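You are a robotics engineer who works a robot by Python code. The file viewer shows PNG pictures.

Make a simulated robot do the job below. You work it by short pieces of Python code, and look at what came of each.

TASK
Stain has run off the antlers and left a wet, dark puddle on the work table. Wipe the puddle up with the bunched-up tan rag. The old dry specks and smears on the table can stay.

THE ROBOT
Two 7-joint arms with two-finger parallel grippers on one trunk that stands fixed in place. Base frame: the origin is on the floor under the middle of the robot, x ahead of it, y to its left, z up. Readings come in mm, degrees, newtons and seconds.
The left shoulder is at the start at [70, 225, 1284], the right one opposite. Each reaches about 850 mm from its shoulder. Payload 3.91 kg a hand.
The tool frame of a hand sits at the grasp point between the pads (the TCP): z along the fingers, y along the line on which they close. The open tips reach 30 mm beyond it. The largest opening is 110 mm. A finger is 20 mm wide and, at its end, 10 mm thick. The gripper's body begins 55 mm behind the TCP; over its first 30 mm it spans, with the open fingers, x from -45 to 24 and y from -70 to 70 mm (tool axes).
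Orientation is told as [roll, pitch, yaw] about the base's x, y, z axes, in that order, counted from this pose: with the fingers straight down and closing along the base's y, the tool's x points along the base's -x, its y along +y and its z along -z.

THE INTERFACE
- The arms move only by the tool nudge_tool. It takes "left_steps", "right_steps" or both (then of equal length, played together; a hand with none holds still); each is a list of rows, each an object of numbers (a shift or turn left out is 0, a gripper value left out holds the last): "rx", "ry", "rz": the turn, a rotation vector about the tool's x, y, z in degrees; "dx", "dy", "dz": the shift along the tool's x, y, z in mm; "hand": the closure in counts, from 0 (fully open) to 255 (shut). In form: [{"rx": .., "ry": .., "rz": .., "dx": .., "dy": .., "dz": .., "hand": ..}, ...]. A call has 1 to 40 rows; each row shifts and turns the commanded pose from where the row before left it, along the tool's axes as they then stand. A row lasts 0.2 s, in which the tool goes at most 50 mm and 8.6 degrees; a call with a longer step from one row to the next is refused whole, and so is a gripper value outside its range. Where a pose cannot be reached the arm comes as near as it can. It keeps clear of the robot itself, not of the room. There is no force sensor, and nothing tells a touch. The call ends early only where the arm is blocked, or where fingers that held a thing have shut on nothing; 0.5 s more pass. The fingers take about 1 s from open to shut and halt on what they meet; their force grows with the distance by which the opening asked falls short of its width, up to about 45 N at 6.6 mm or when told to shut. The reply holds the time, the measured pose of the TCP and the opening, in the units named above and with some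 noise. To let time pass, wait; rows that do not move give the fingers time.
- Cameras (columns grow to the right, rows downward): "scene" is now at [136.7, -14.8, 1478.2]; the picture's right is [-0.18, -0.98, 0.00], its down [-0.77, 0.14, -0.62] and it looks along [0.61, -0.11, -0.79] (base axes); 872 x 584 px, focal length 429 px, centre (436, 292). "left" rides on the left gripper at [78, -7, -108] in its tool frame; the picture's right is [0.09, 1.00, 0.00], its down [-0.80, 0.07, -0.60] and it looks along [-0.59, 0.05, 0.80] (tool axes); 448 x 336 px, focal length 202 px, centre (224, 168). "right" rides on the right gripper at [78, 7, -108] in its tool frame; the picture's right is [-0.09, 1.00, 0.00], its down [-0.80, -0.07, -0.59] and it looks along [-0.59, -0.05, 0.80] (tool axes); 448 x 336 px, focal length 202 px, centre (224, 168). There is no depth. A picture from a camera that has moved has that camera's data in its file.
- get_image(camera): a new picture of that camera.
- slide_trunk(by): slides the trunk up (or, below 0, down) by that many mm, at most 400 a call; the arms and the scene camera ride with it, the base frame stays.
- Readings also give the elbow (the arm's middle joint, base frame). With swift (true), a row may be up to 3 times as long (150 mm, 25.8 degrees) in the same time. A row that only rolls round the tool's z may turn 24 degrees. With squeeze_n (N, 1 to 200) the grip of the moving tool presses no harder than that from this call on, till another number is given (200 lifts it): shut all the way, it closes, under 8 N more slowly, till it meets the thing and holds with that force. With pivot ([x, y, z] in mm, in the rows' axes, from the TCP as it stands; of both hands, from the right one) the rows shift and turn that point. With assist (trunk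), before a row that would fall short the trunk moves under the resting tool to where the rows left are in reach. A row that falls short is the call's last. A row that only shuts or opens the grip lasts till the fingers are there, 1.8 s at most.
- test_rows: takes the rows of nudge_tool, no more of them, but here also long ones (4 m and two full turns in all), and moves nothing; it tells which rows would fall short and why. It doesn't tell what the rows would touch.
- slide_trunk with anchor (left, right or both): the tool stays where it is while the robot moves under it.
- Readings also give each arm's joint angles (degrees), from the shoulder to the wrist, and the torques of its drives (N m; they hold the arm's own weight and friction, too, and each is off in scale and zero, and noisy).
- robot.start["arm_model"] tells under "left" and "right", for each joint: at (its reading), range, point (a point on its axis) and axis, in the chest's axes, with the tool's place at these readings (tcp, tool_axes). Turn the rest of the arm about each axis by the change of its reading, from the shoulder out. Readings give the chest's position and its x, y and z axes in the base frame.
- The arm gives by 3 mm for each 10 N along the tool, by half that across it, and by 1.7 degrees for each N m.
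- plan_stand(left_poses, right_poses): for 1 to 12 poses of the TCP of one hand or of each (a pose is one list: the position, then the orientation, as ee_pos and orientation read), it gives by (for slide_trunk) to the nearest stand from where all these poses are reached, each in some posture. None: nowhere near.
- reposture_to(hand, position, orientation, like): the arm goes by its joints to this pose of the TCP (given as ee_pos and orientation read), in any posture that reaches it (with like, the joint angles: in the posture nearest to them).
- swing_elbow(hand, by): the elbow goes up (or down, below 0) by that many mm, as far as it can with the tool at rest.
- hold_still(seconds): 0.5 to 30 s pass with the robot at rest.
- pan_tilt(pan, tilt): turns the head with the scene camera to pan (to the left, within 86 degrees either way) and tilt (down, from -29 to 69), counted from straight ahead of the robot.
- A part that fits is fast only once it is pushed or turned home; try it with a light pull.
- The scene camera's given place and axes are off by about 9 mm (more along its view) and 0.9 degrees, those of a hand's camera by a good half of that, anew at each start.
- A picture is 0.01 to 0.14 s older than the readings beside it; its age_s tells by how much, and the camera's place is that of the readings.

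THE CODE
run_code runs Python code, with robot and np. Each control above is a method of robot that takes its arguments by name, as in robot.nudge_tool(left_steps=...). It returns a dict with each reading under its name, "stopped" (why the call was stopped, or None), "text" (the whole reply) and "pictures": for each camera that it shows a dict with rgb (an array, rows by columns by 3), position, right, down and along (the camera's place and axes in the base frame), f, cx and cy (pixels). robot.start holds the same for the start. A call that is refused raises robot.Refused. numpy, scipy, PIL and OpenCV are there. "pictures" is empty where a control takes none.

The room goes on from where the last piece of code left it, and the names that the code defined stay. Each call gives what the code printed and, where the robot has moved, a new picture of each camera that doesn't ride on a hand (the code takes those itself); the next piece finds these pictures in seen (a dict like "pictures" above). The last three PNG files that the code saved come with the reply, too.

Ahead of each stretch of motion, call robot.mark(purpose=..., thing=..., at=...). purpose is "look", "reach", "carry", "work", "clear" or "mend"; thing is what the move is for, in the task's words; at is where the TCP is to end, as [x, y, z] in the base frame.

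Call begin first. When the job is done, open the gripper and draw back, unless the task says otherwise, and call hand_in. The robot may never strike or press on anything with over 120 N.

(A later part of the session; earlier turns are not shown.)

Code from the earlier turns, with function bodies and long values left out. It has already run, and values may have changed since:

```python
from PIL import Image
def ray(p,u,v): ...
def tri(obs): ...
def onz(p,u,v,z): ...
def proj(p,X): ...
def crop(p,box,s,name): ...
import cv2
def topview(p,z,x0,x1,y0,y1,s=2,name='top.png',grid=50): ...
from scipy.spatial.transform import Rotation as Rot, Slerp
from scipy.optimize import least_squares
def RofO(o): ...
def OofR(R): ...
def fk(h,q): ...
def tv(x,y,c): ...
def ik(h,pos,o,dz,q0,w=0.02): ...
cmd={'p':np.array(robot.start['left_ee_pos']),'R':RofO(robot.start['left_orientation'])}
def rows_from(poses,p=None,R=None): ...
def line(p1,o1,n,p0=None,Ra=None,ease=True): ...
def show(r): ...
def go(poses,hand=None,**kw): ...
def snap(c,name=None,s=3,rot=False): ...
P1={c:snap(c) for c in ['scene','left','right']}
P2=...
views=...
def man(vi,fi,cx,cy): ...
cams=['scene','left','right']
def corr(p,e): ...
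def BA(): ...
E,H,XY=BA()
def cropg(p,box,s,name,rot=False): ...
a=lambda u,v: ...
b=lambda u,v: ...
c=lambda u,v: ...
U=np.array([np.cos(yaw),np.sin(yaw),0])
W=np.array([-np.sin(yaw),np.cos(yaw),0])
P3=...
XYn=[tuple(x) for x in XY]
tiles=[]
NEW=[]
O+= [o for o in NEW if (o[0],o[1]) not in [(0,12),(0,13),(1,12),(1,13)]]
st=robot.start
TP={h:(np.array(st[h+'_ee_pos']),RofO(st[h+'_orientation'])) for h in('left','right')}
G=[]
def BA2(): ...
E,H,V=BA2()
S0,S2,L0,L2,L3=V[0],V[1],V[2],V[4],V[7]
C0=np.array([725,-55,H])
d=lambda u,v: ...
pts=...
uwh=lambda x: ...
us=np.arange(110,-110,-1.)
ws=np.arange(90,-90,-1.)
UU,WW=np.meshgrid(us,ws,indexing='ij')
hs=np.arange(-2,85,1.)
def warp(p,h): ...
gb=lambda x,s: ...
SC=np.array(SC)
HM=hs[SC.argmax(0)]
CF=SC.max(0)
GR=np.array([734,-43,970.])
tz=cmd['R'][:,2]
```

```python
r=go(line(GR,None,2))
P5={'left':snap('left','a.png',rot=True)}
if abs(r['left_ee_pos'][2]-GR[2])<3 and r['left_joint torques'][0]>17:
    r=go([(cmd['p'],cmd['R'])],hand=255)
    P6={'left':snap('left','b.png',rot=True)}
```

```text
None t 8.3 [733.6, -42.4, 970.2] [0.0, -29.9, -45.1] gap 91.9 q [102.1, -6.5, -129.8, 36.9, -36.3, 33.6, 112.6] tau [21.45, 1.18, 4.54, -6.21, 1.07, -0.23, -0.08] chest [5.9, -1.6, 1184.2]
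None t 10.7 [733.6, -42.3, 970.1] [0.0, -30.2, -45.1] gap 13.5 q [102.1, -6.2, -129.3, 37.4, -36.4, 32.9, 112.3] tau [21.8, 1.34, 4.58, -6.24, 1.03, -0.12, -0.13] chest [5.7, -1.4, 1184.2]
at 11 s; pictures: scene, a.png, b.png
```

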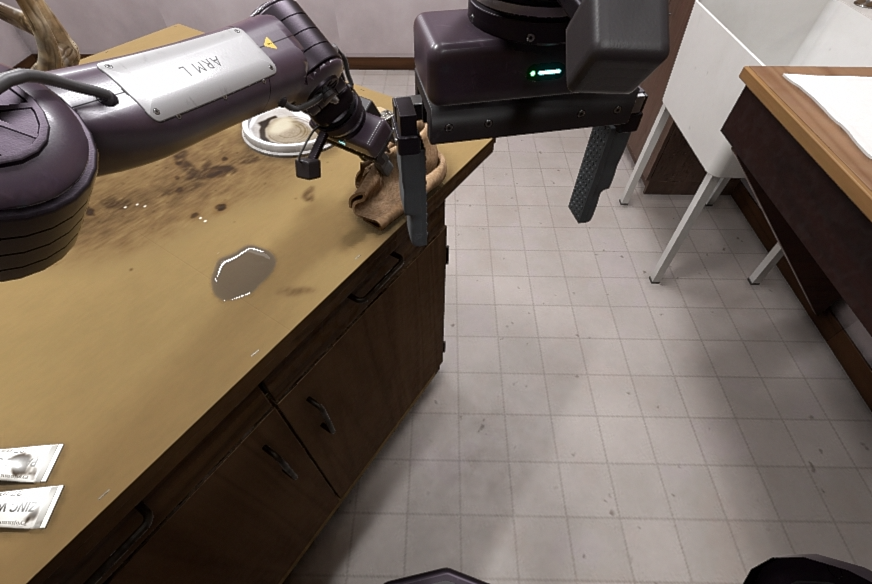

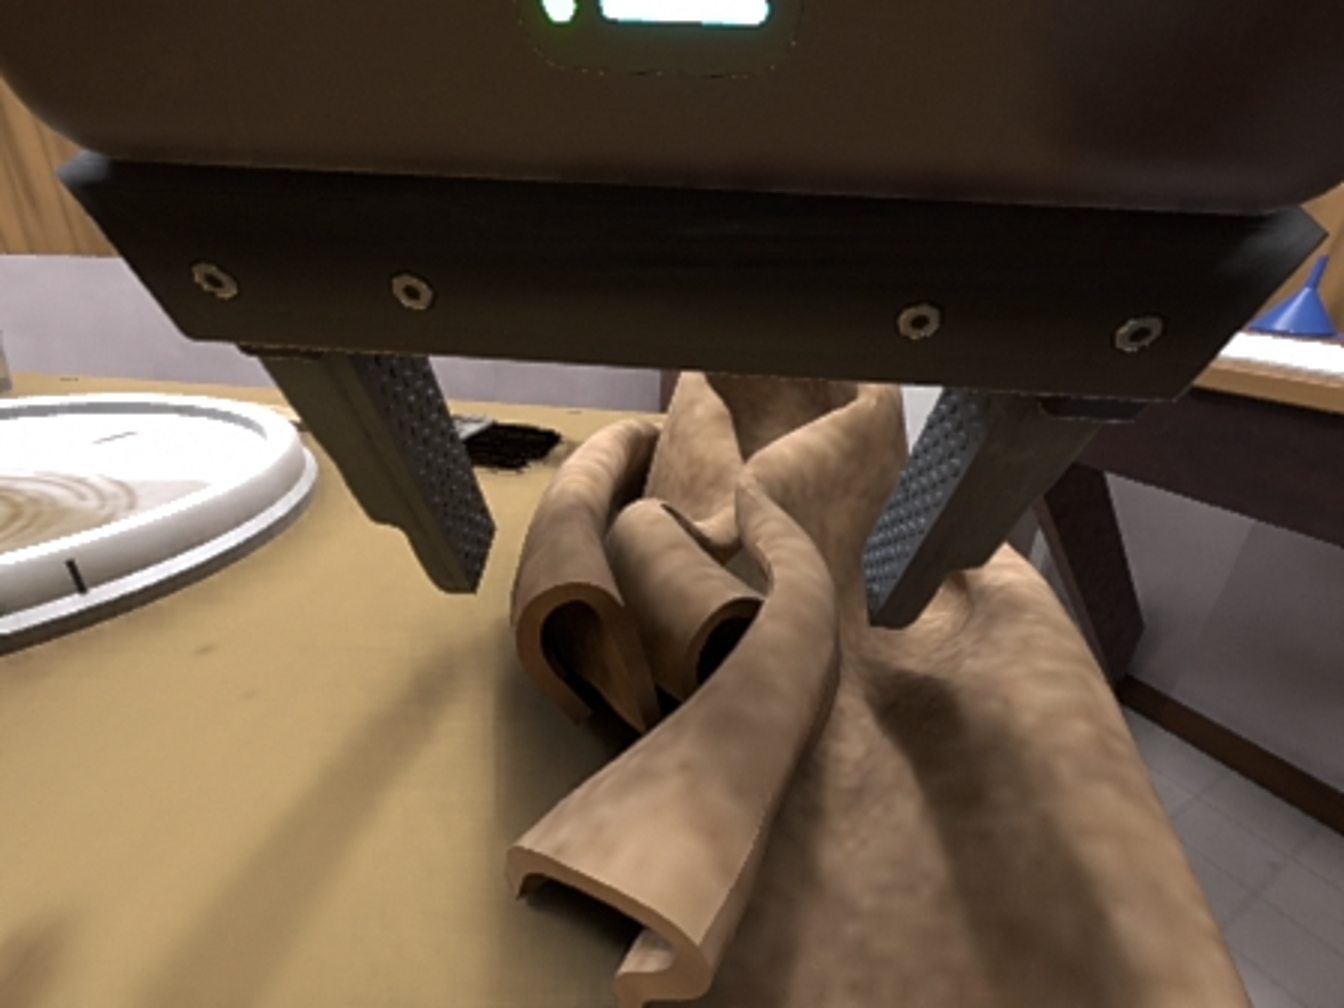

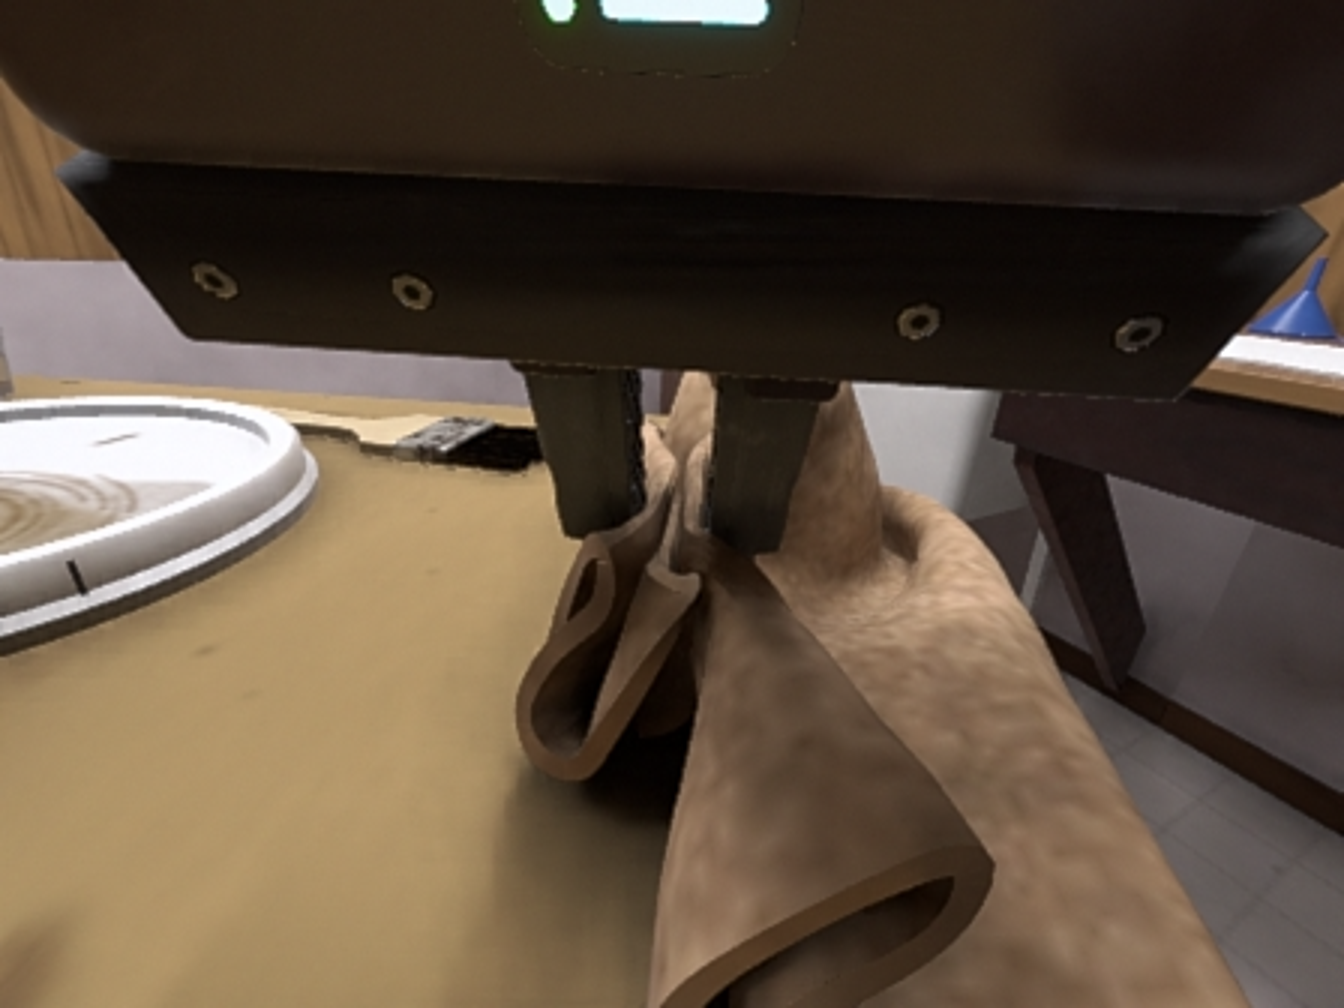

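```python
im=topview(S2,H,480,700,60,300,s=2,name=None,grid=0)
m=((im[...,0].astype(int)-im[...,2])<48).astype('u1')
n,lab,stt,cen=cv2.connectedComponentsWithStats(m);k=lab[int((700-582)*2),int((300-167)*2)]
rr,cc=np.nonzero(lab==k);PX=np.c_[700-rr/2,300-cc/2];PC=np.r_[PX.mean(0),H]
print(PC,PX.min(0),PX.max(0),'u',((PX-PC[:2])@U[:2]).min(),((PX-PC[:2])@U[:2]).max(),'w',((PX-PC[:2])@W[:2]).min(),((PX-PC[:2])@W[:2]).max())
Image.fromarray(cv2.resize(np.hstack([P1['left']['rgb'],P2['right']['rgb']]),None,fx=2,fy=2,interpolation=cv2.INTER_CUBIC)).save('a.png')
cropg(P2['scene'],(0,0,220,300),4,'b.png')
cropg(seen['scene'],(280,80,480,260),5,'c.png')
```

```text
[579.6 164.  921.1] [530. 121.] [629.  203.5] u -48.48926329141205 46.26304538758532 w -40.007173942318396 43.78497962828748
at 11 s; pictures: a.png, b.png, c.png
```

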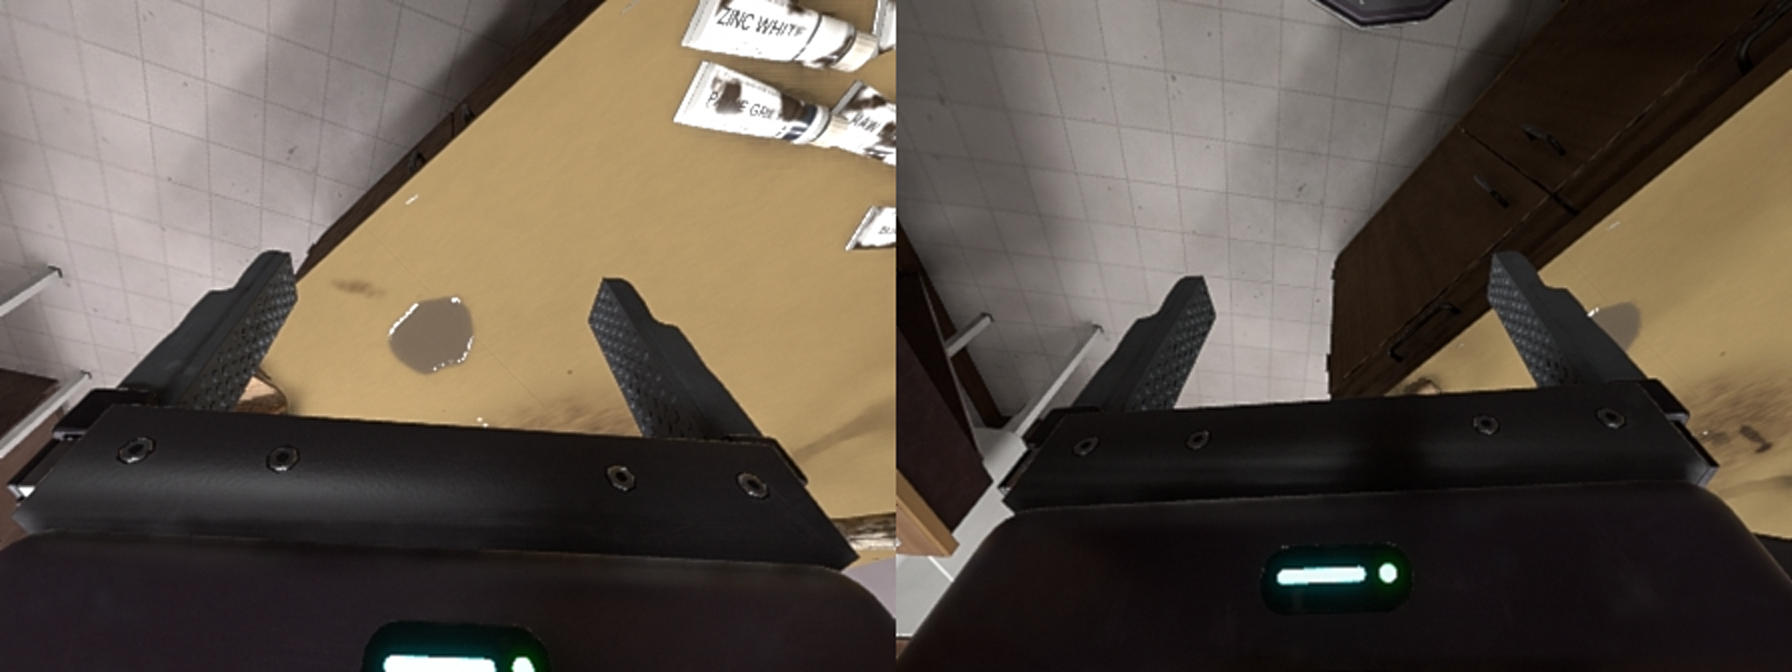

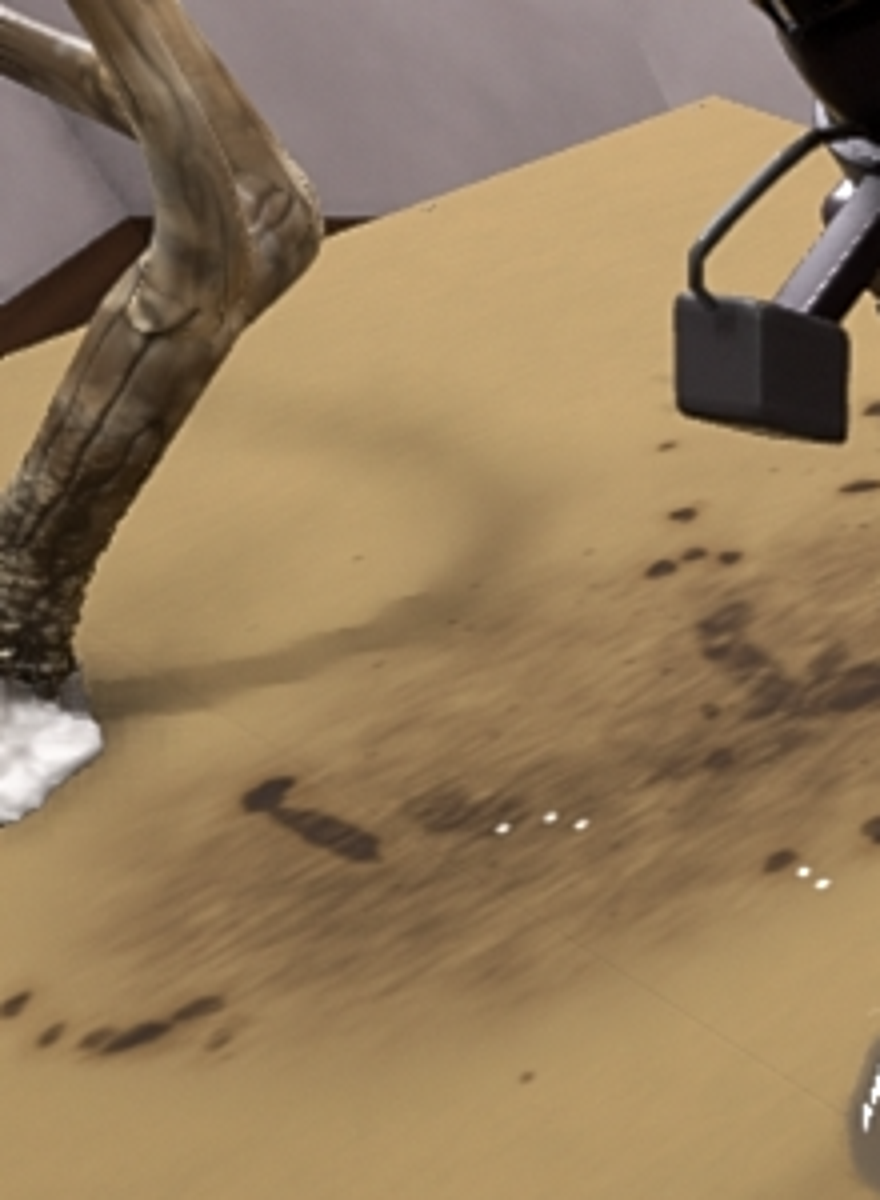

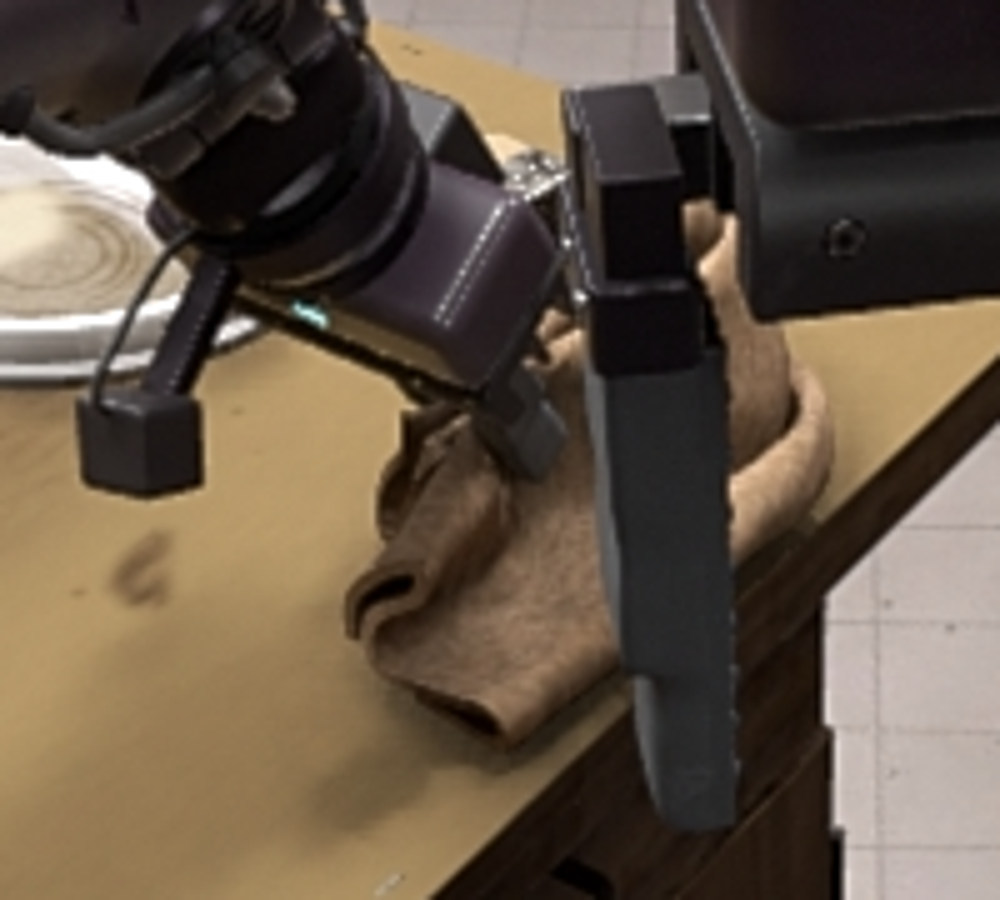

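```python
from scipy.interpolate import PchipInterpolator
def spline(wps,n,o1=None):
    Wp=np.vstack([cmd['p'],wps]).astype(float);s=np.r_[0,np.cumsum(np.linalg.norm(np.diff(Wp,axis=0),axis=1))];s/=s[-1]
    f=PchipInterpolator(s,Wp);R1=cmd['R'] if o1 is None else RofO(o1);sl=Slerp([0,1],Rot.from_matrix([cmd['R'],R1]));out=[]
    for i in range(1,n+1):
        t=i/n;t=min(1,.5*t+.5*(3*t*t-2*t**3));out.append((f(t),sl(t).as_matrix()))
    return out
robot.mark(purpose='carry',thing='tan rag',at=[581,180,962])
ps=spline([[727,-31,1000],[695,18,1026],[620,125,1026],[583,177,1012]],11)
t=robot.test_rows(left_steps=rows_from(ps));print(t['text'])
if 'every row' in t['text']:
    r=go(ps);rfree=r
    P7={'left':snap('left','a.png',rot=True),'scene':snap('scene')};cropg(P7['scene'],(100,100,400,360),4,'b.png')
```

```text
every row is in reach
None t 14.1 [582.1, 178.3, 1012.1] [-0.1, -29.8, -45.0] gap 13.1 q [123.1, 48.4, -124.3, 100.6, -46.7, 15.3, 102.2] tau [15.72, -2.53, 9.68, -3.4, 1.19, -0.12, -0.07] chest [4.8, 0.4, 1183.2]
at 14 s; pictures: scene, a.png, b.png
```

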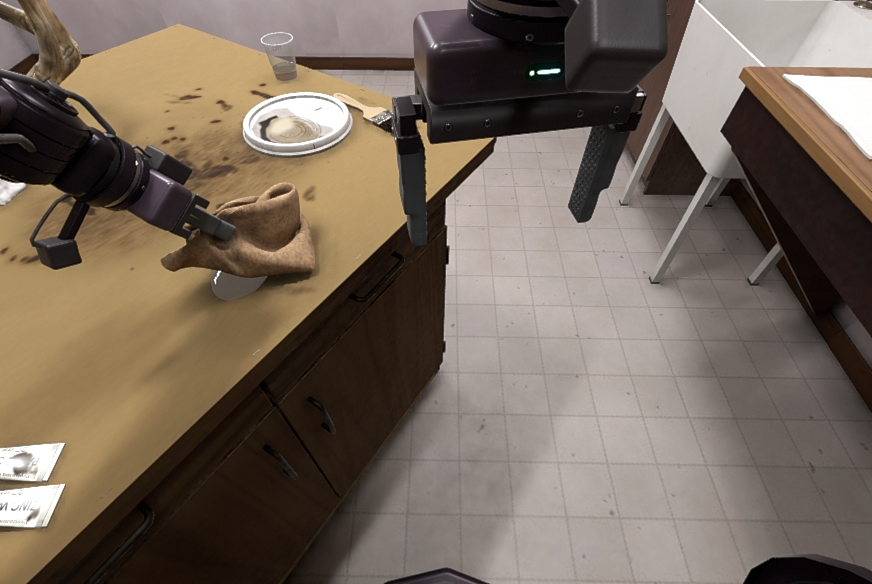

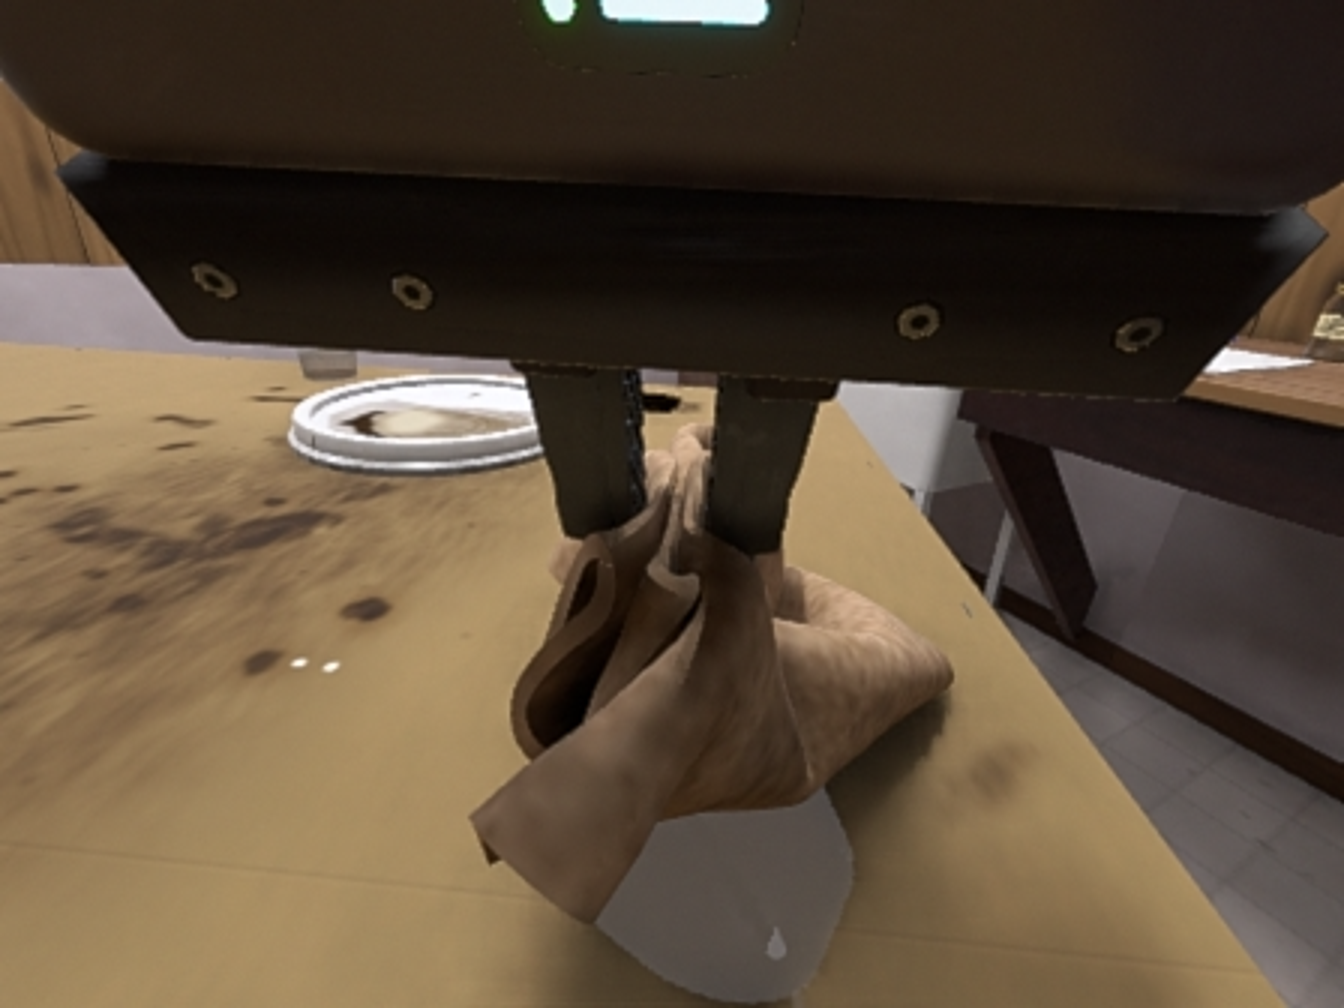

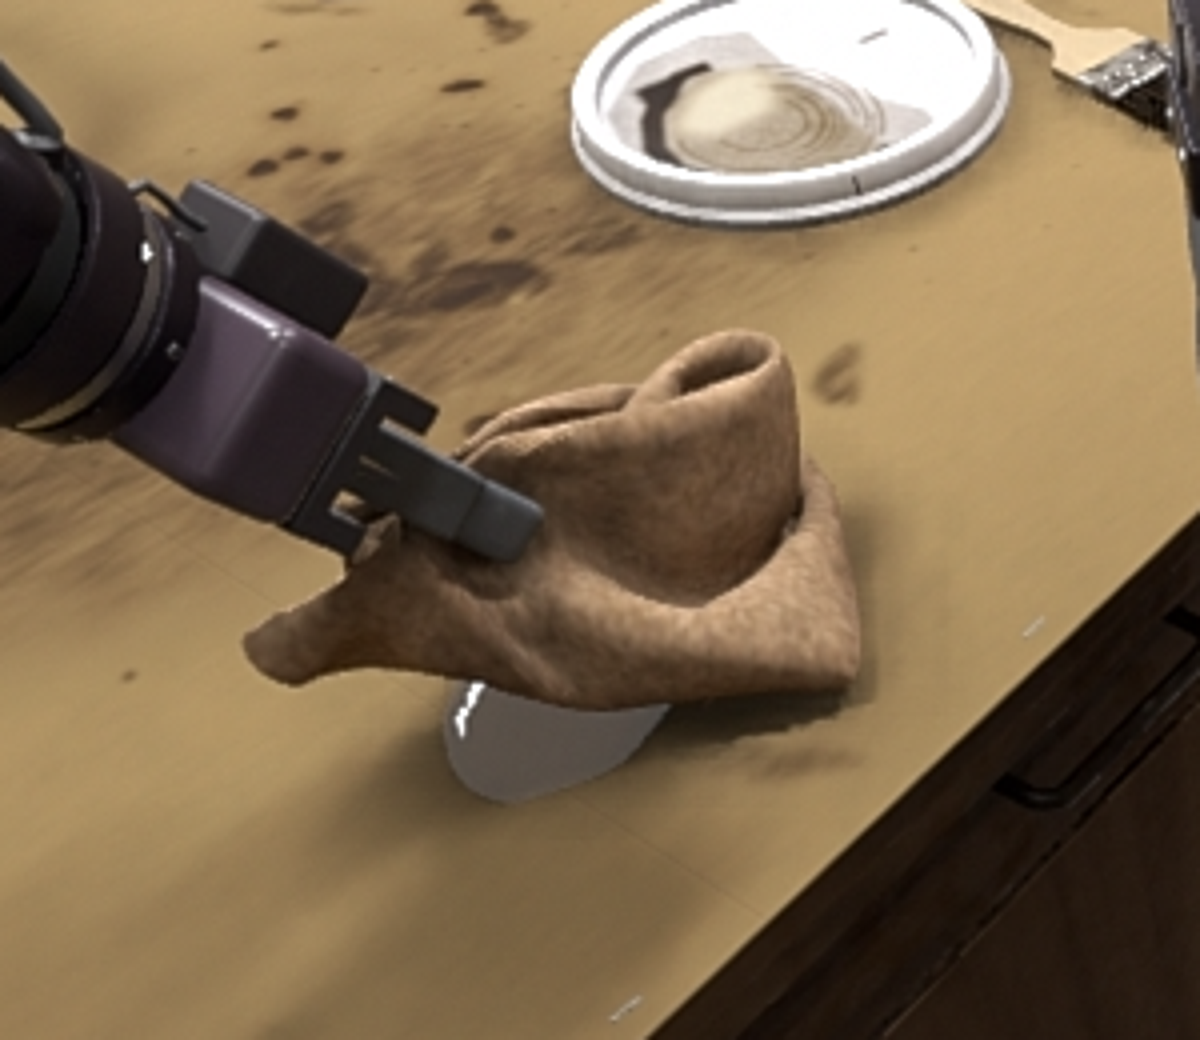

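```python
T0=PC-28*U+6*W+[0,0,39]
robot.mark(purpose='work',thing='puddle',at=T0.round().tolist())
r=go(line(T0,None,5))
P8={'left':snap('left','a.png',rot=True),'scene':snap('scene')};cropg(P8['scene'],(100,140,400,400),4,'b.png')
print(T0)
```

```text
None t 15.4 [563.6, 187.2, 963.7] [0.0, -30.7, -45.2] gap 13.1 q [117.2, 53.5, -124.2, 104.8, -43.5, 8.8, 98.9] tau [11.28, -2.0, 6.1, -2.11, -0.18, -0.04, -0.12] chest [2.8, -0.2, 1184.0]
[564.  188.  960.1]
at 15 s; pictures: scene, a.png, b.png
```

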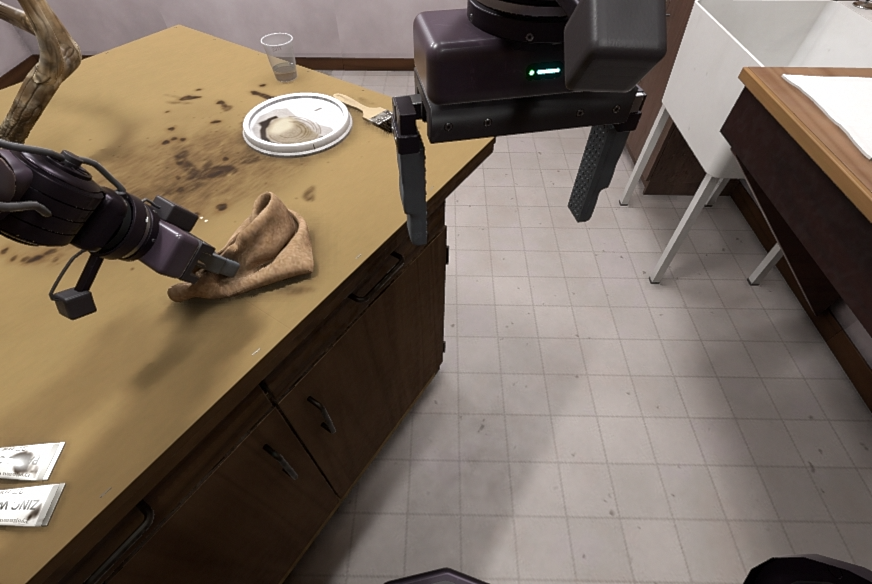

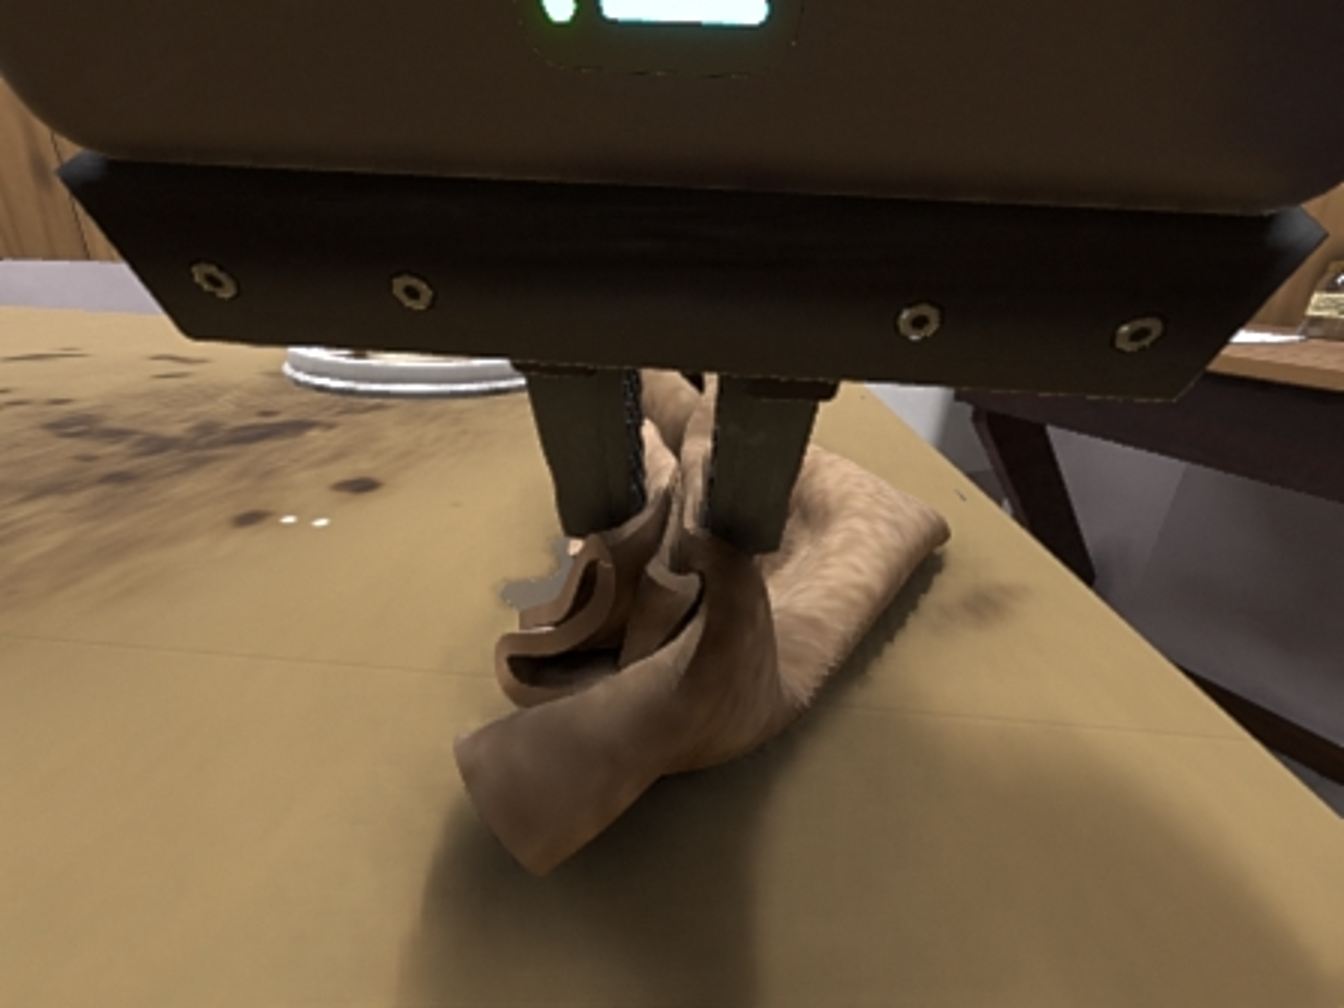

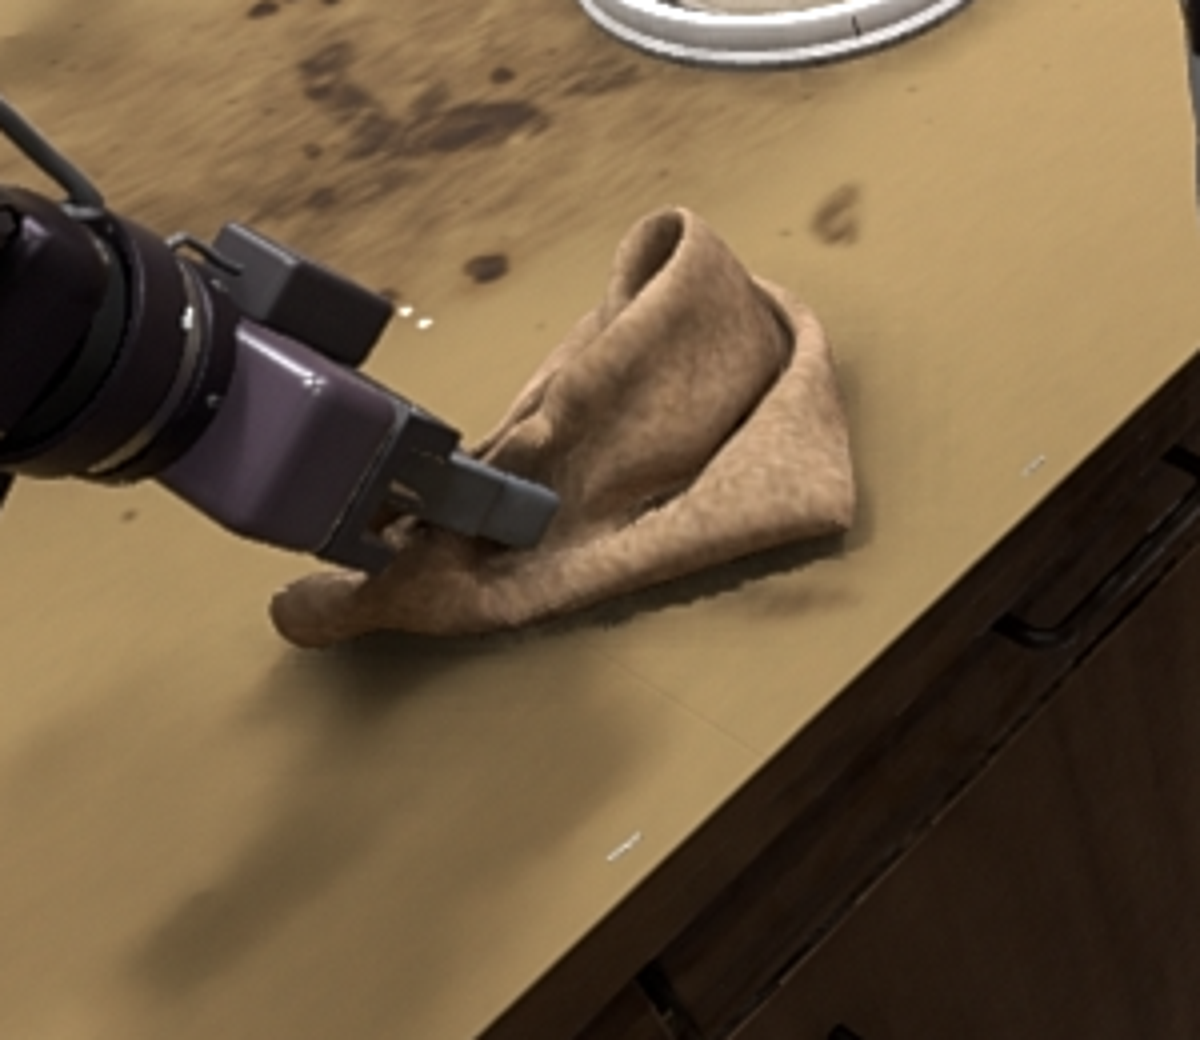

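```python
Cc=PC-14*U+4*W+[0,0,40.3]
robot.mark(purpose='work',thing='puddle',at=Cc.round().tolist())
th=np.linspace(0,1,2000)*np.radians(900)
rad=np.interp(np.degrees(th),[0,80,450,720,900],[14,42,42,24,12])
ang=np.pi-th
path=Cc+(rad*np.cos(ang))[:,None]*U+(rad*np.sin(ang))[:,None]*W
s=np.r_[0,np.cumsum(np.linalg.norm(np.diff(path,axis=0),axis=1))];print(s[-1])
ps=[(path[min(1999,np.searchsorted(s,s[-1]*i/36))],cmd['R']) for i in range(1,37)]
t=robot.test_rows(left_steps=rows_from(ps));print(t['text'])
if 'every row' in t['text']:
    r=go(ps)
    P9={'left':snap('left','a.png',rot=True),'scene':snap('scene')};cropg(P9['scene'],(100,140,400,400),4,'b.png')
```

```text
534.2065218037145
every row is in reach
None t 23.1 [581.5, 169.8, 964.0] [0.3, -30.4, -45.1] gap 13.1 q [114.5, 48.8, -121.7, 100.8, -43.9, 8.8, 100.3] tau [13.48, -2.53, 8.57, -0.96, 1.04, 0.57, -0.05] chest [3.4, 0.9, 1184.2]
at 23 s; pictures: scene, a.png, b.png
```

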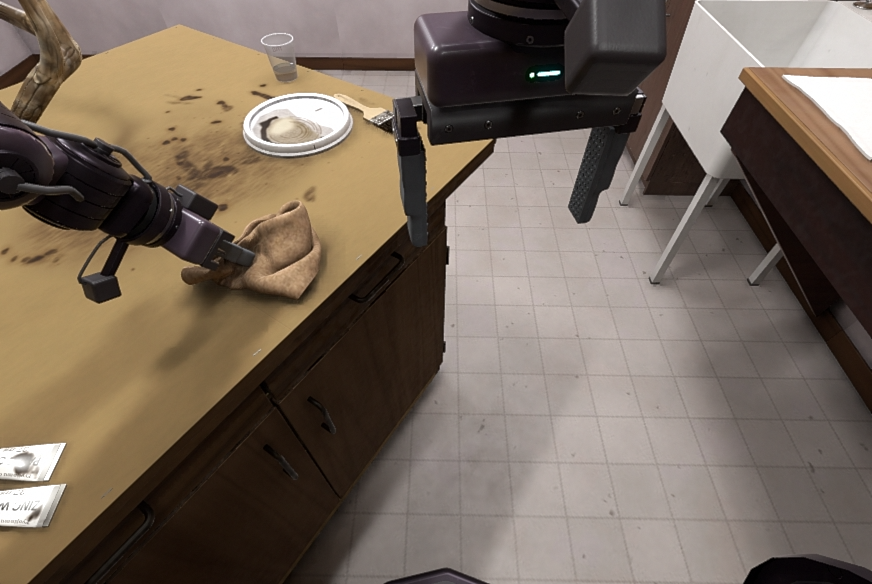

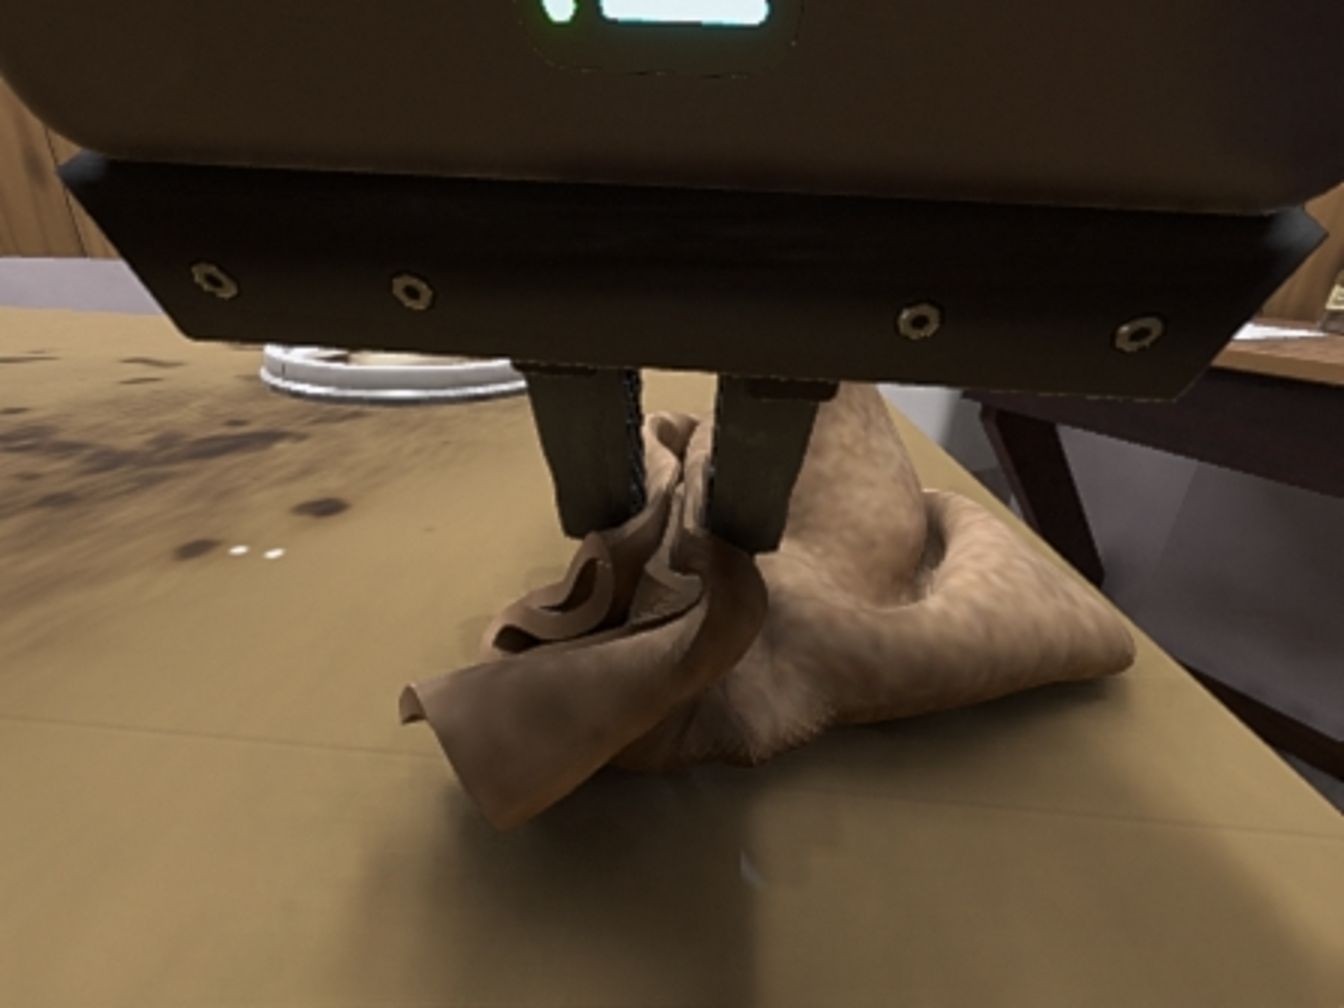

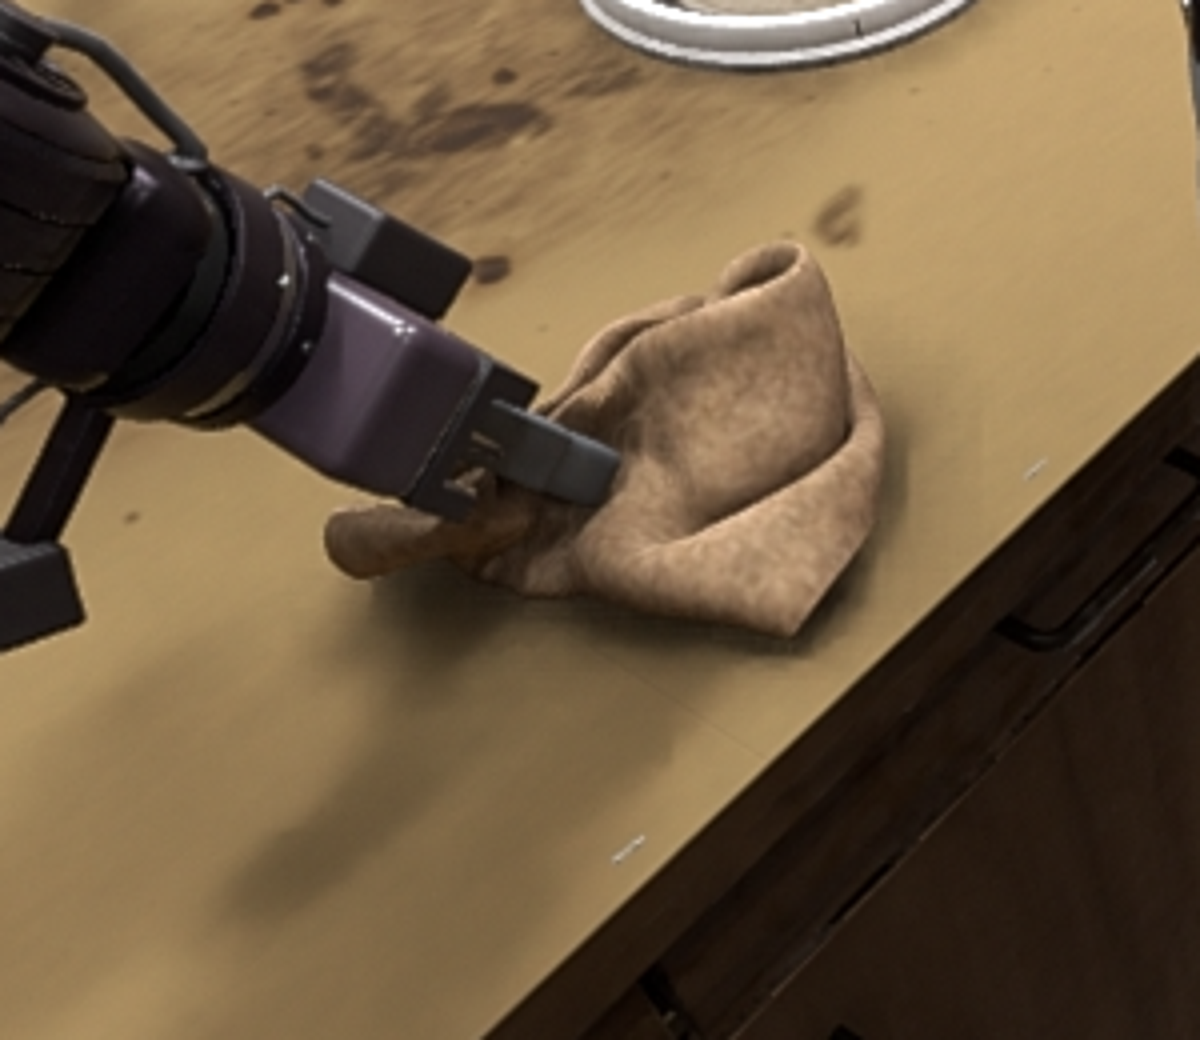

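```python
def avg(c,n=6):
    ps=[snap(c) for _ in range(n)];p=dict(ps[-1]);p['rgb']=np.mean([q['rgb'].astype('f4') for q in ps],0);return corr(p,E[c])
hull=cv2.convexHull(PX.astype('f4'))[:,0]
def insp(p,name,box=(470,700,50,280),s=4):
    im=topview(p,H,*box,s=s,name=None,grid=0).astype('f4')
    rat=(im[...,2]+1)/(im[...,0]+1);med=np.median(rat[im[...,0]>20])
    e=np.clip((gb(rat,2)-med)*900+110,0,255);e=np.repeat(e[...,None],3,2).astype('u1');o=np.clip(im*1.25,0,255).astype('u1')
    for x,y in hull[::2]:
        for I in (e,o): cv2.circle(I,(int((box[3]-y)*s),int((box[1]-x)*s)),1,(255,0,0),-1)
    Image.fromarray(np.hstack([o,e])).save(name)
insp(avg('left'),'a.png');insp(avg('scene'),'b.png')
print(onz(corr(P9['left'],E['left']),448-752/3,336-870/3,H))
```

```text
[534.  190.9 921.1]
at 23 s; pictures: a.png, b.png
```

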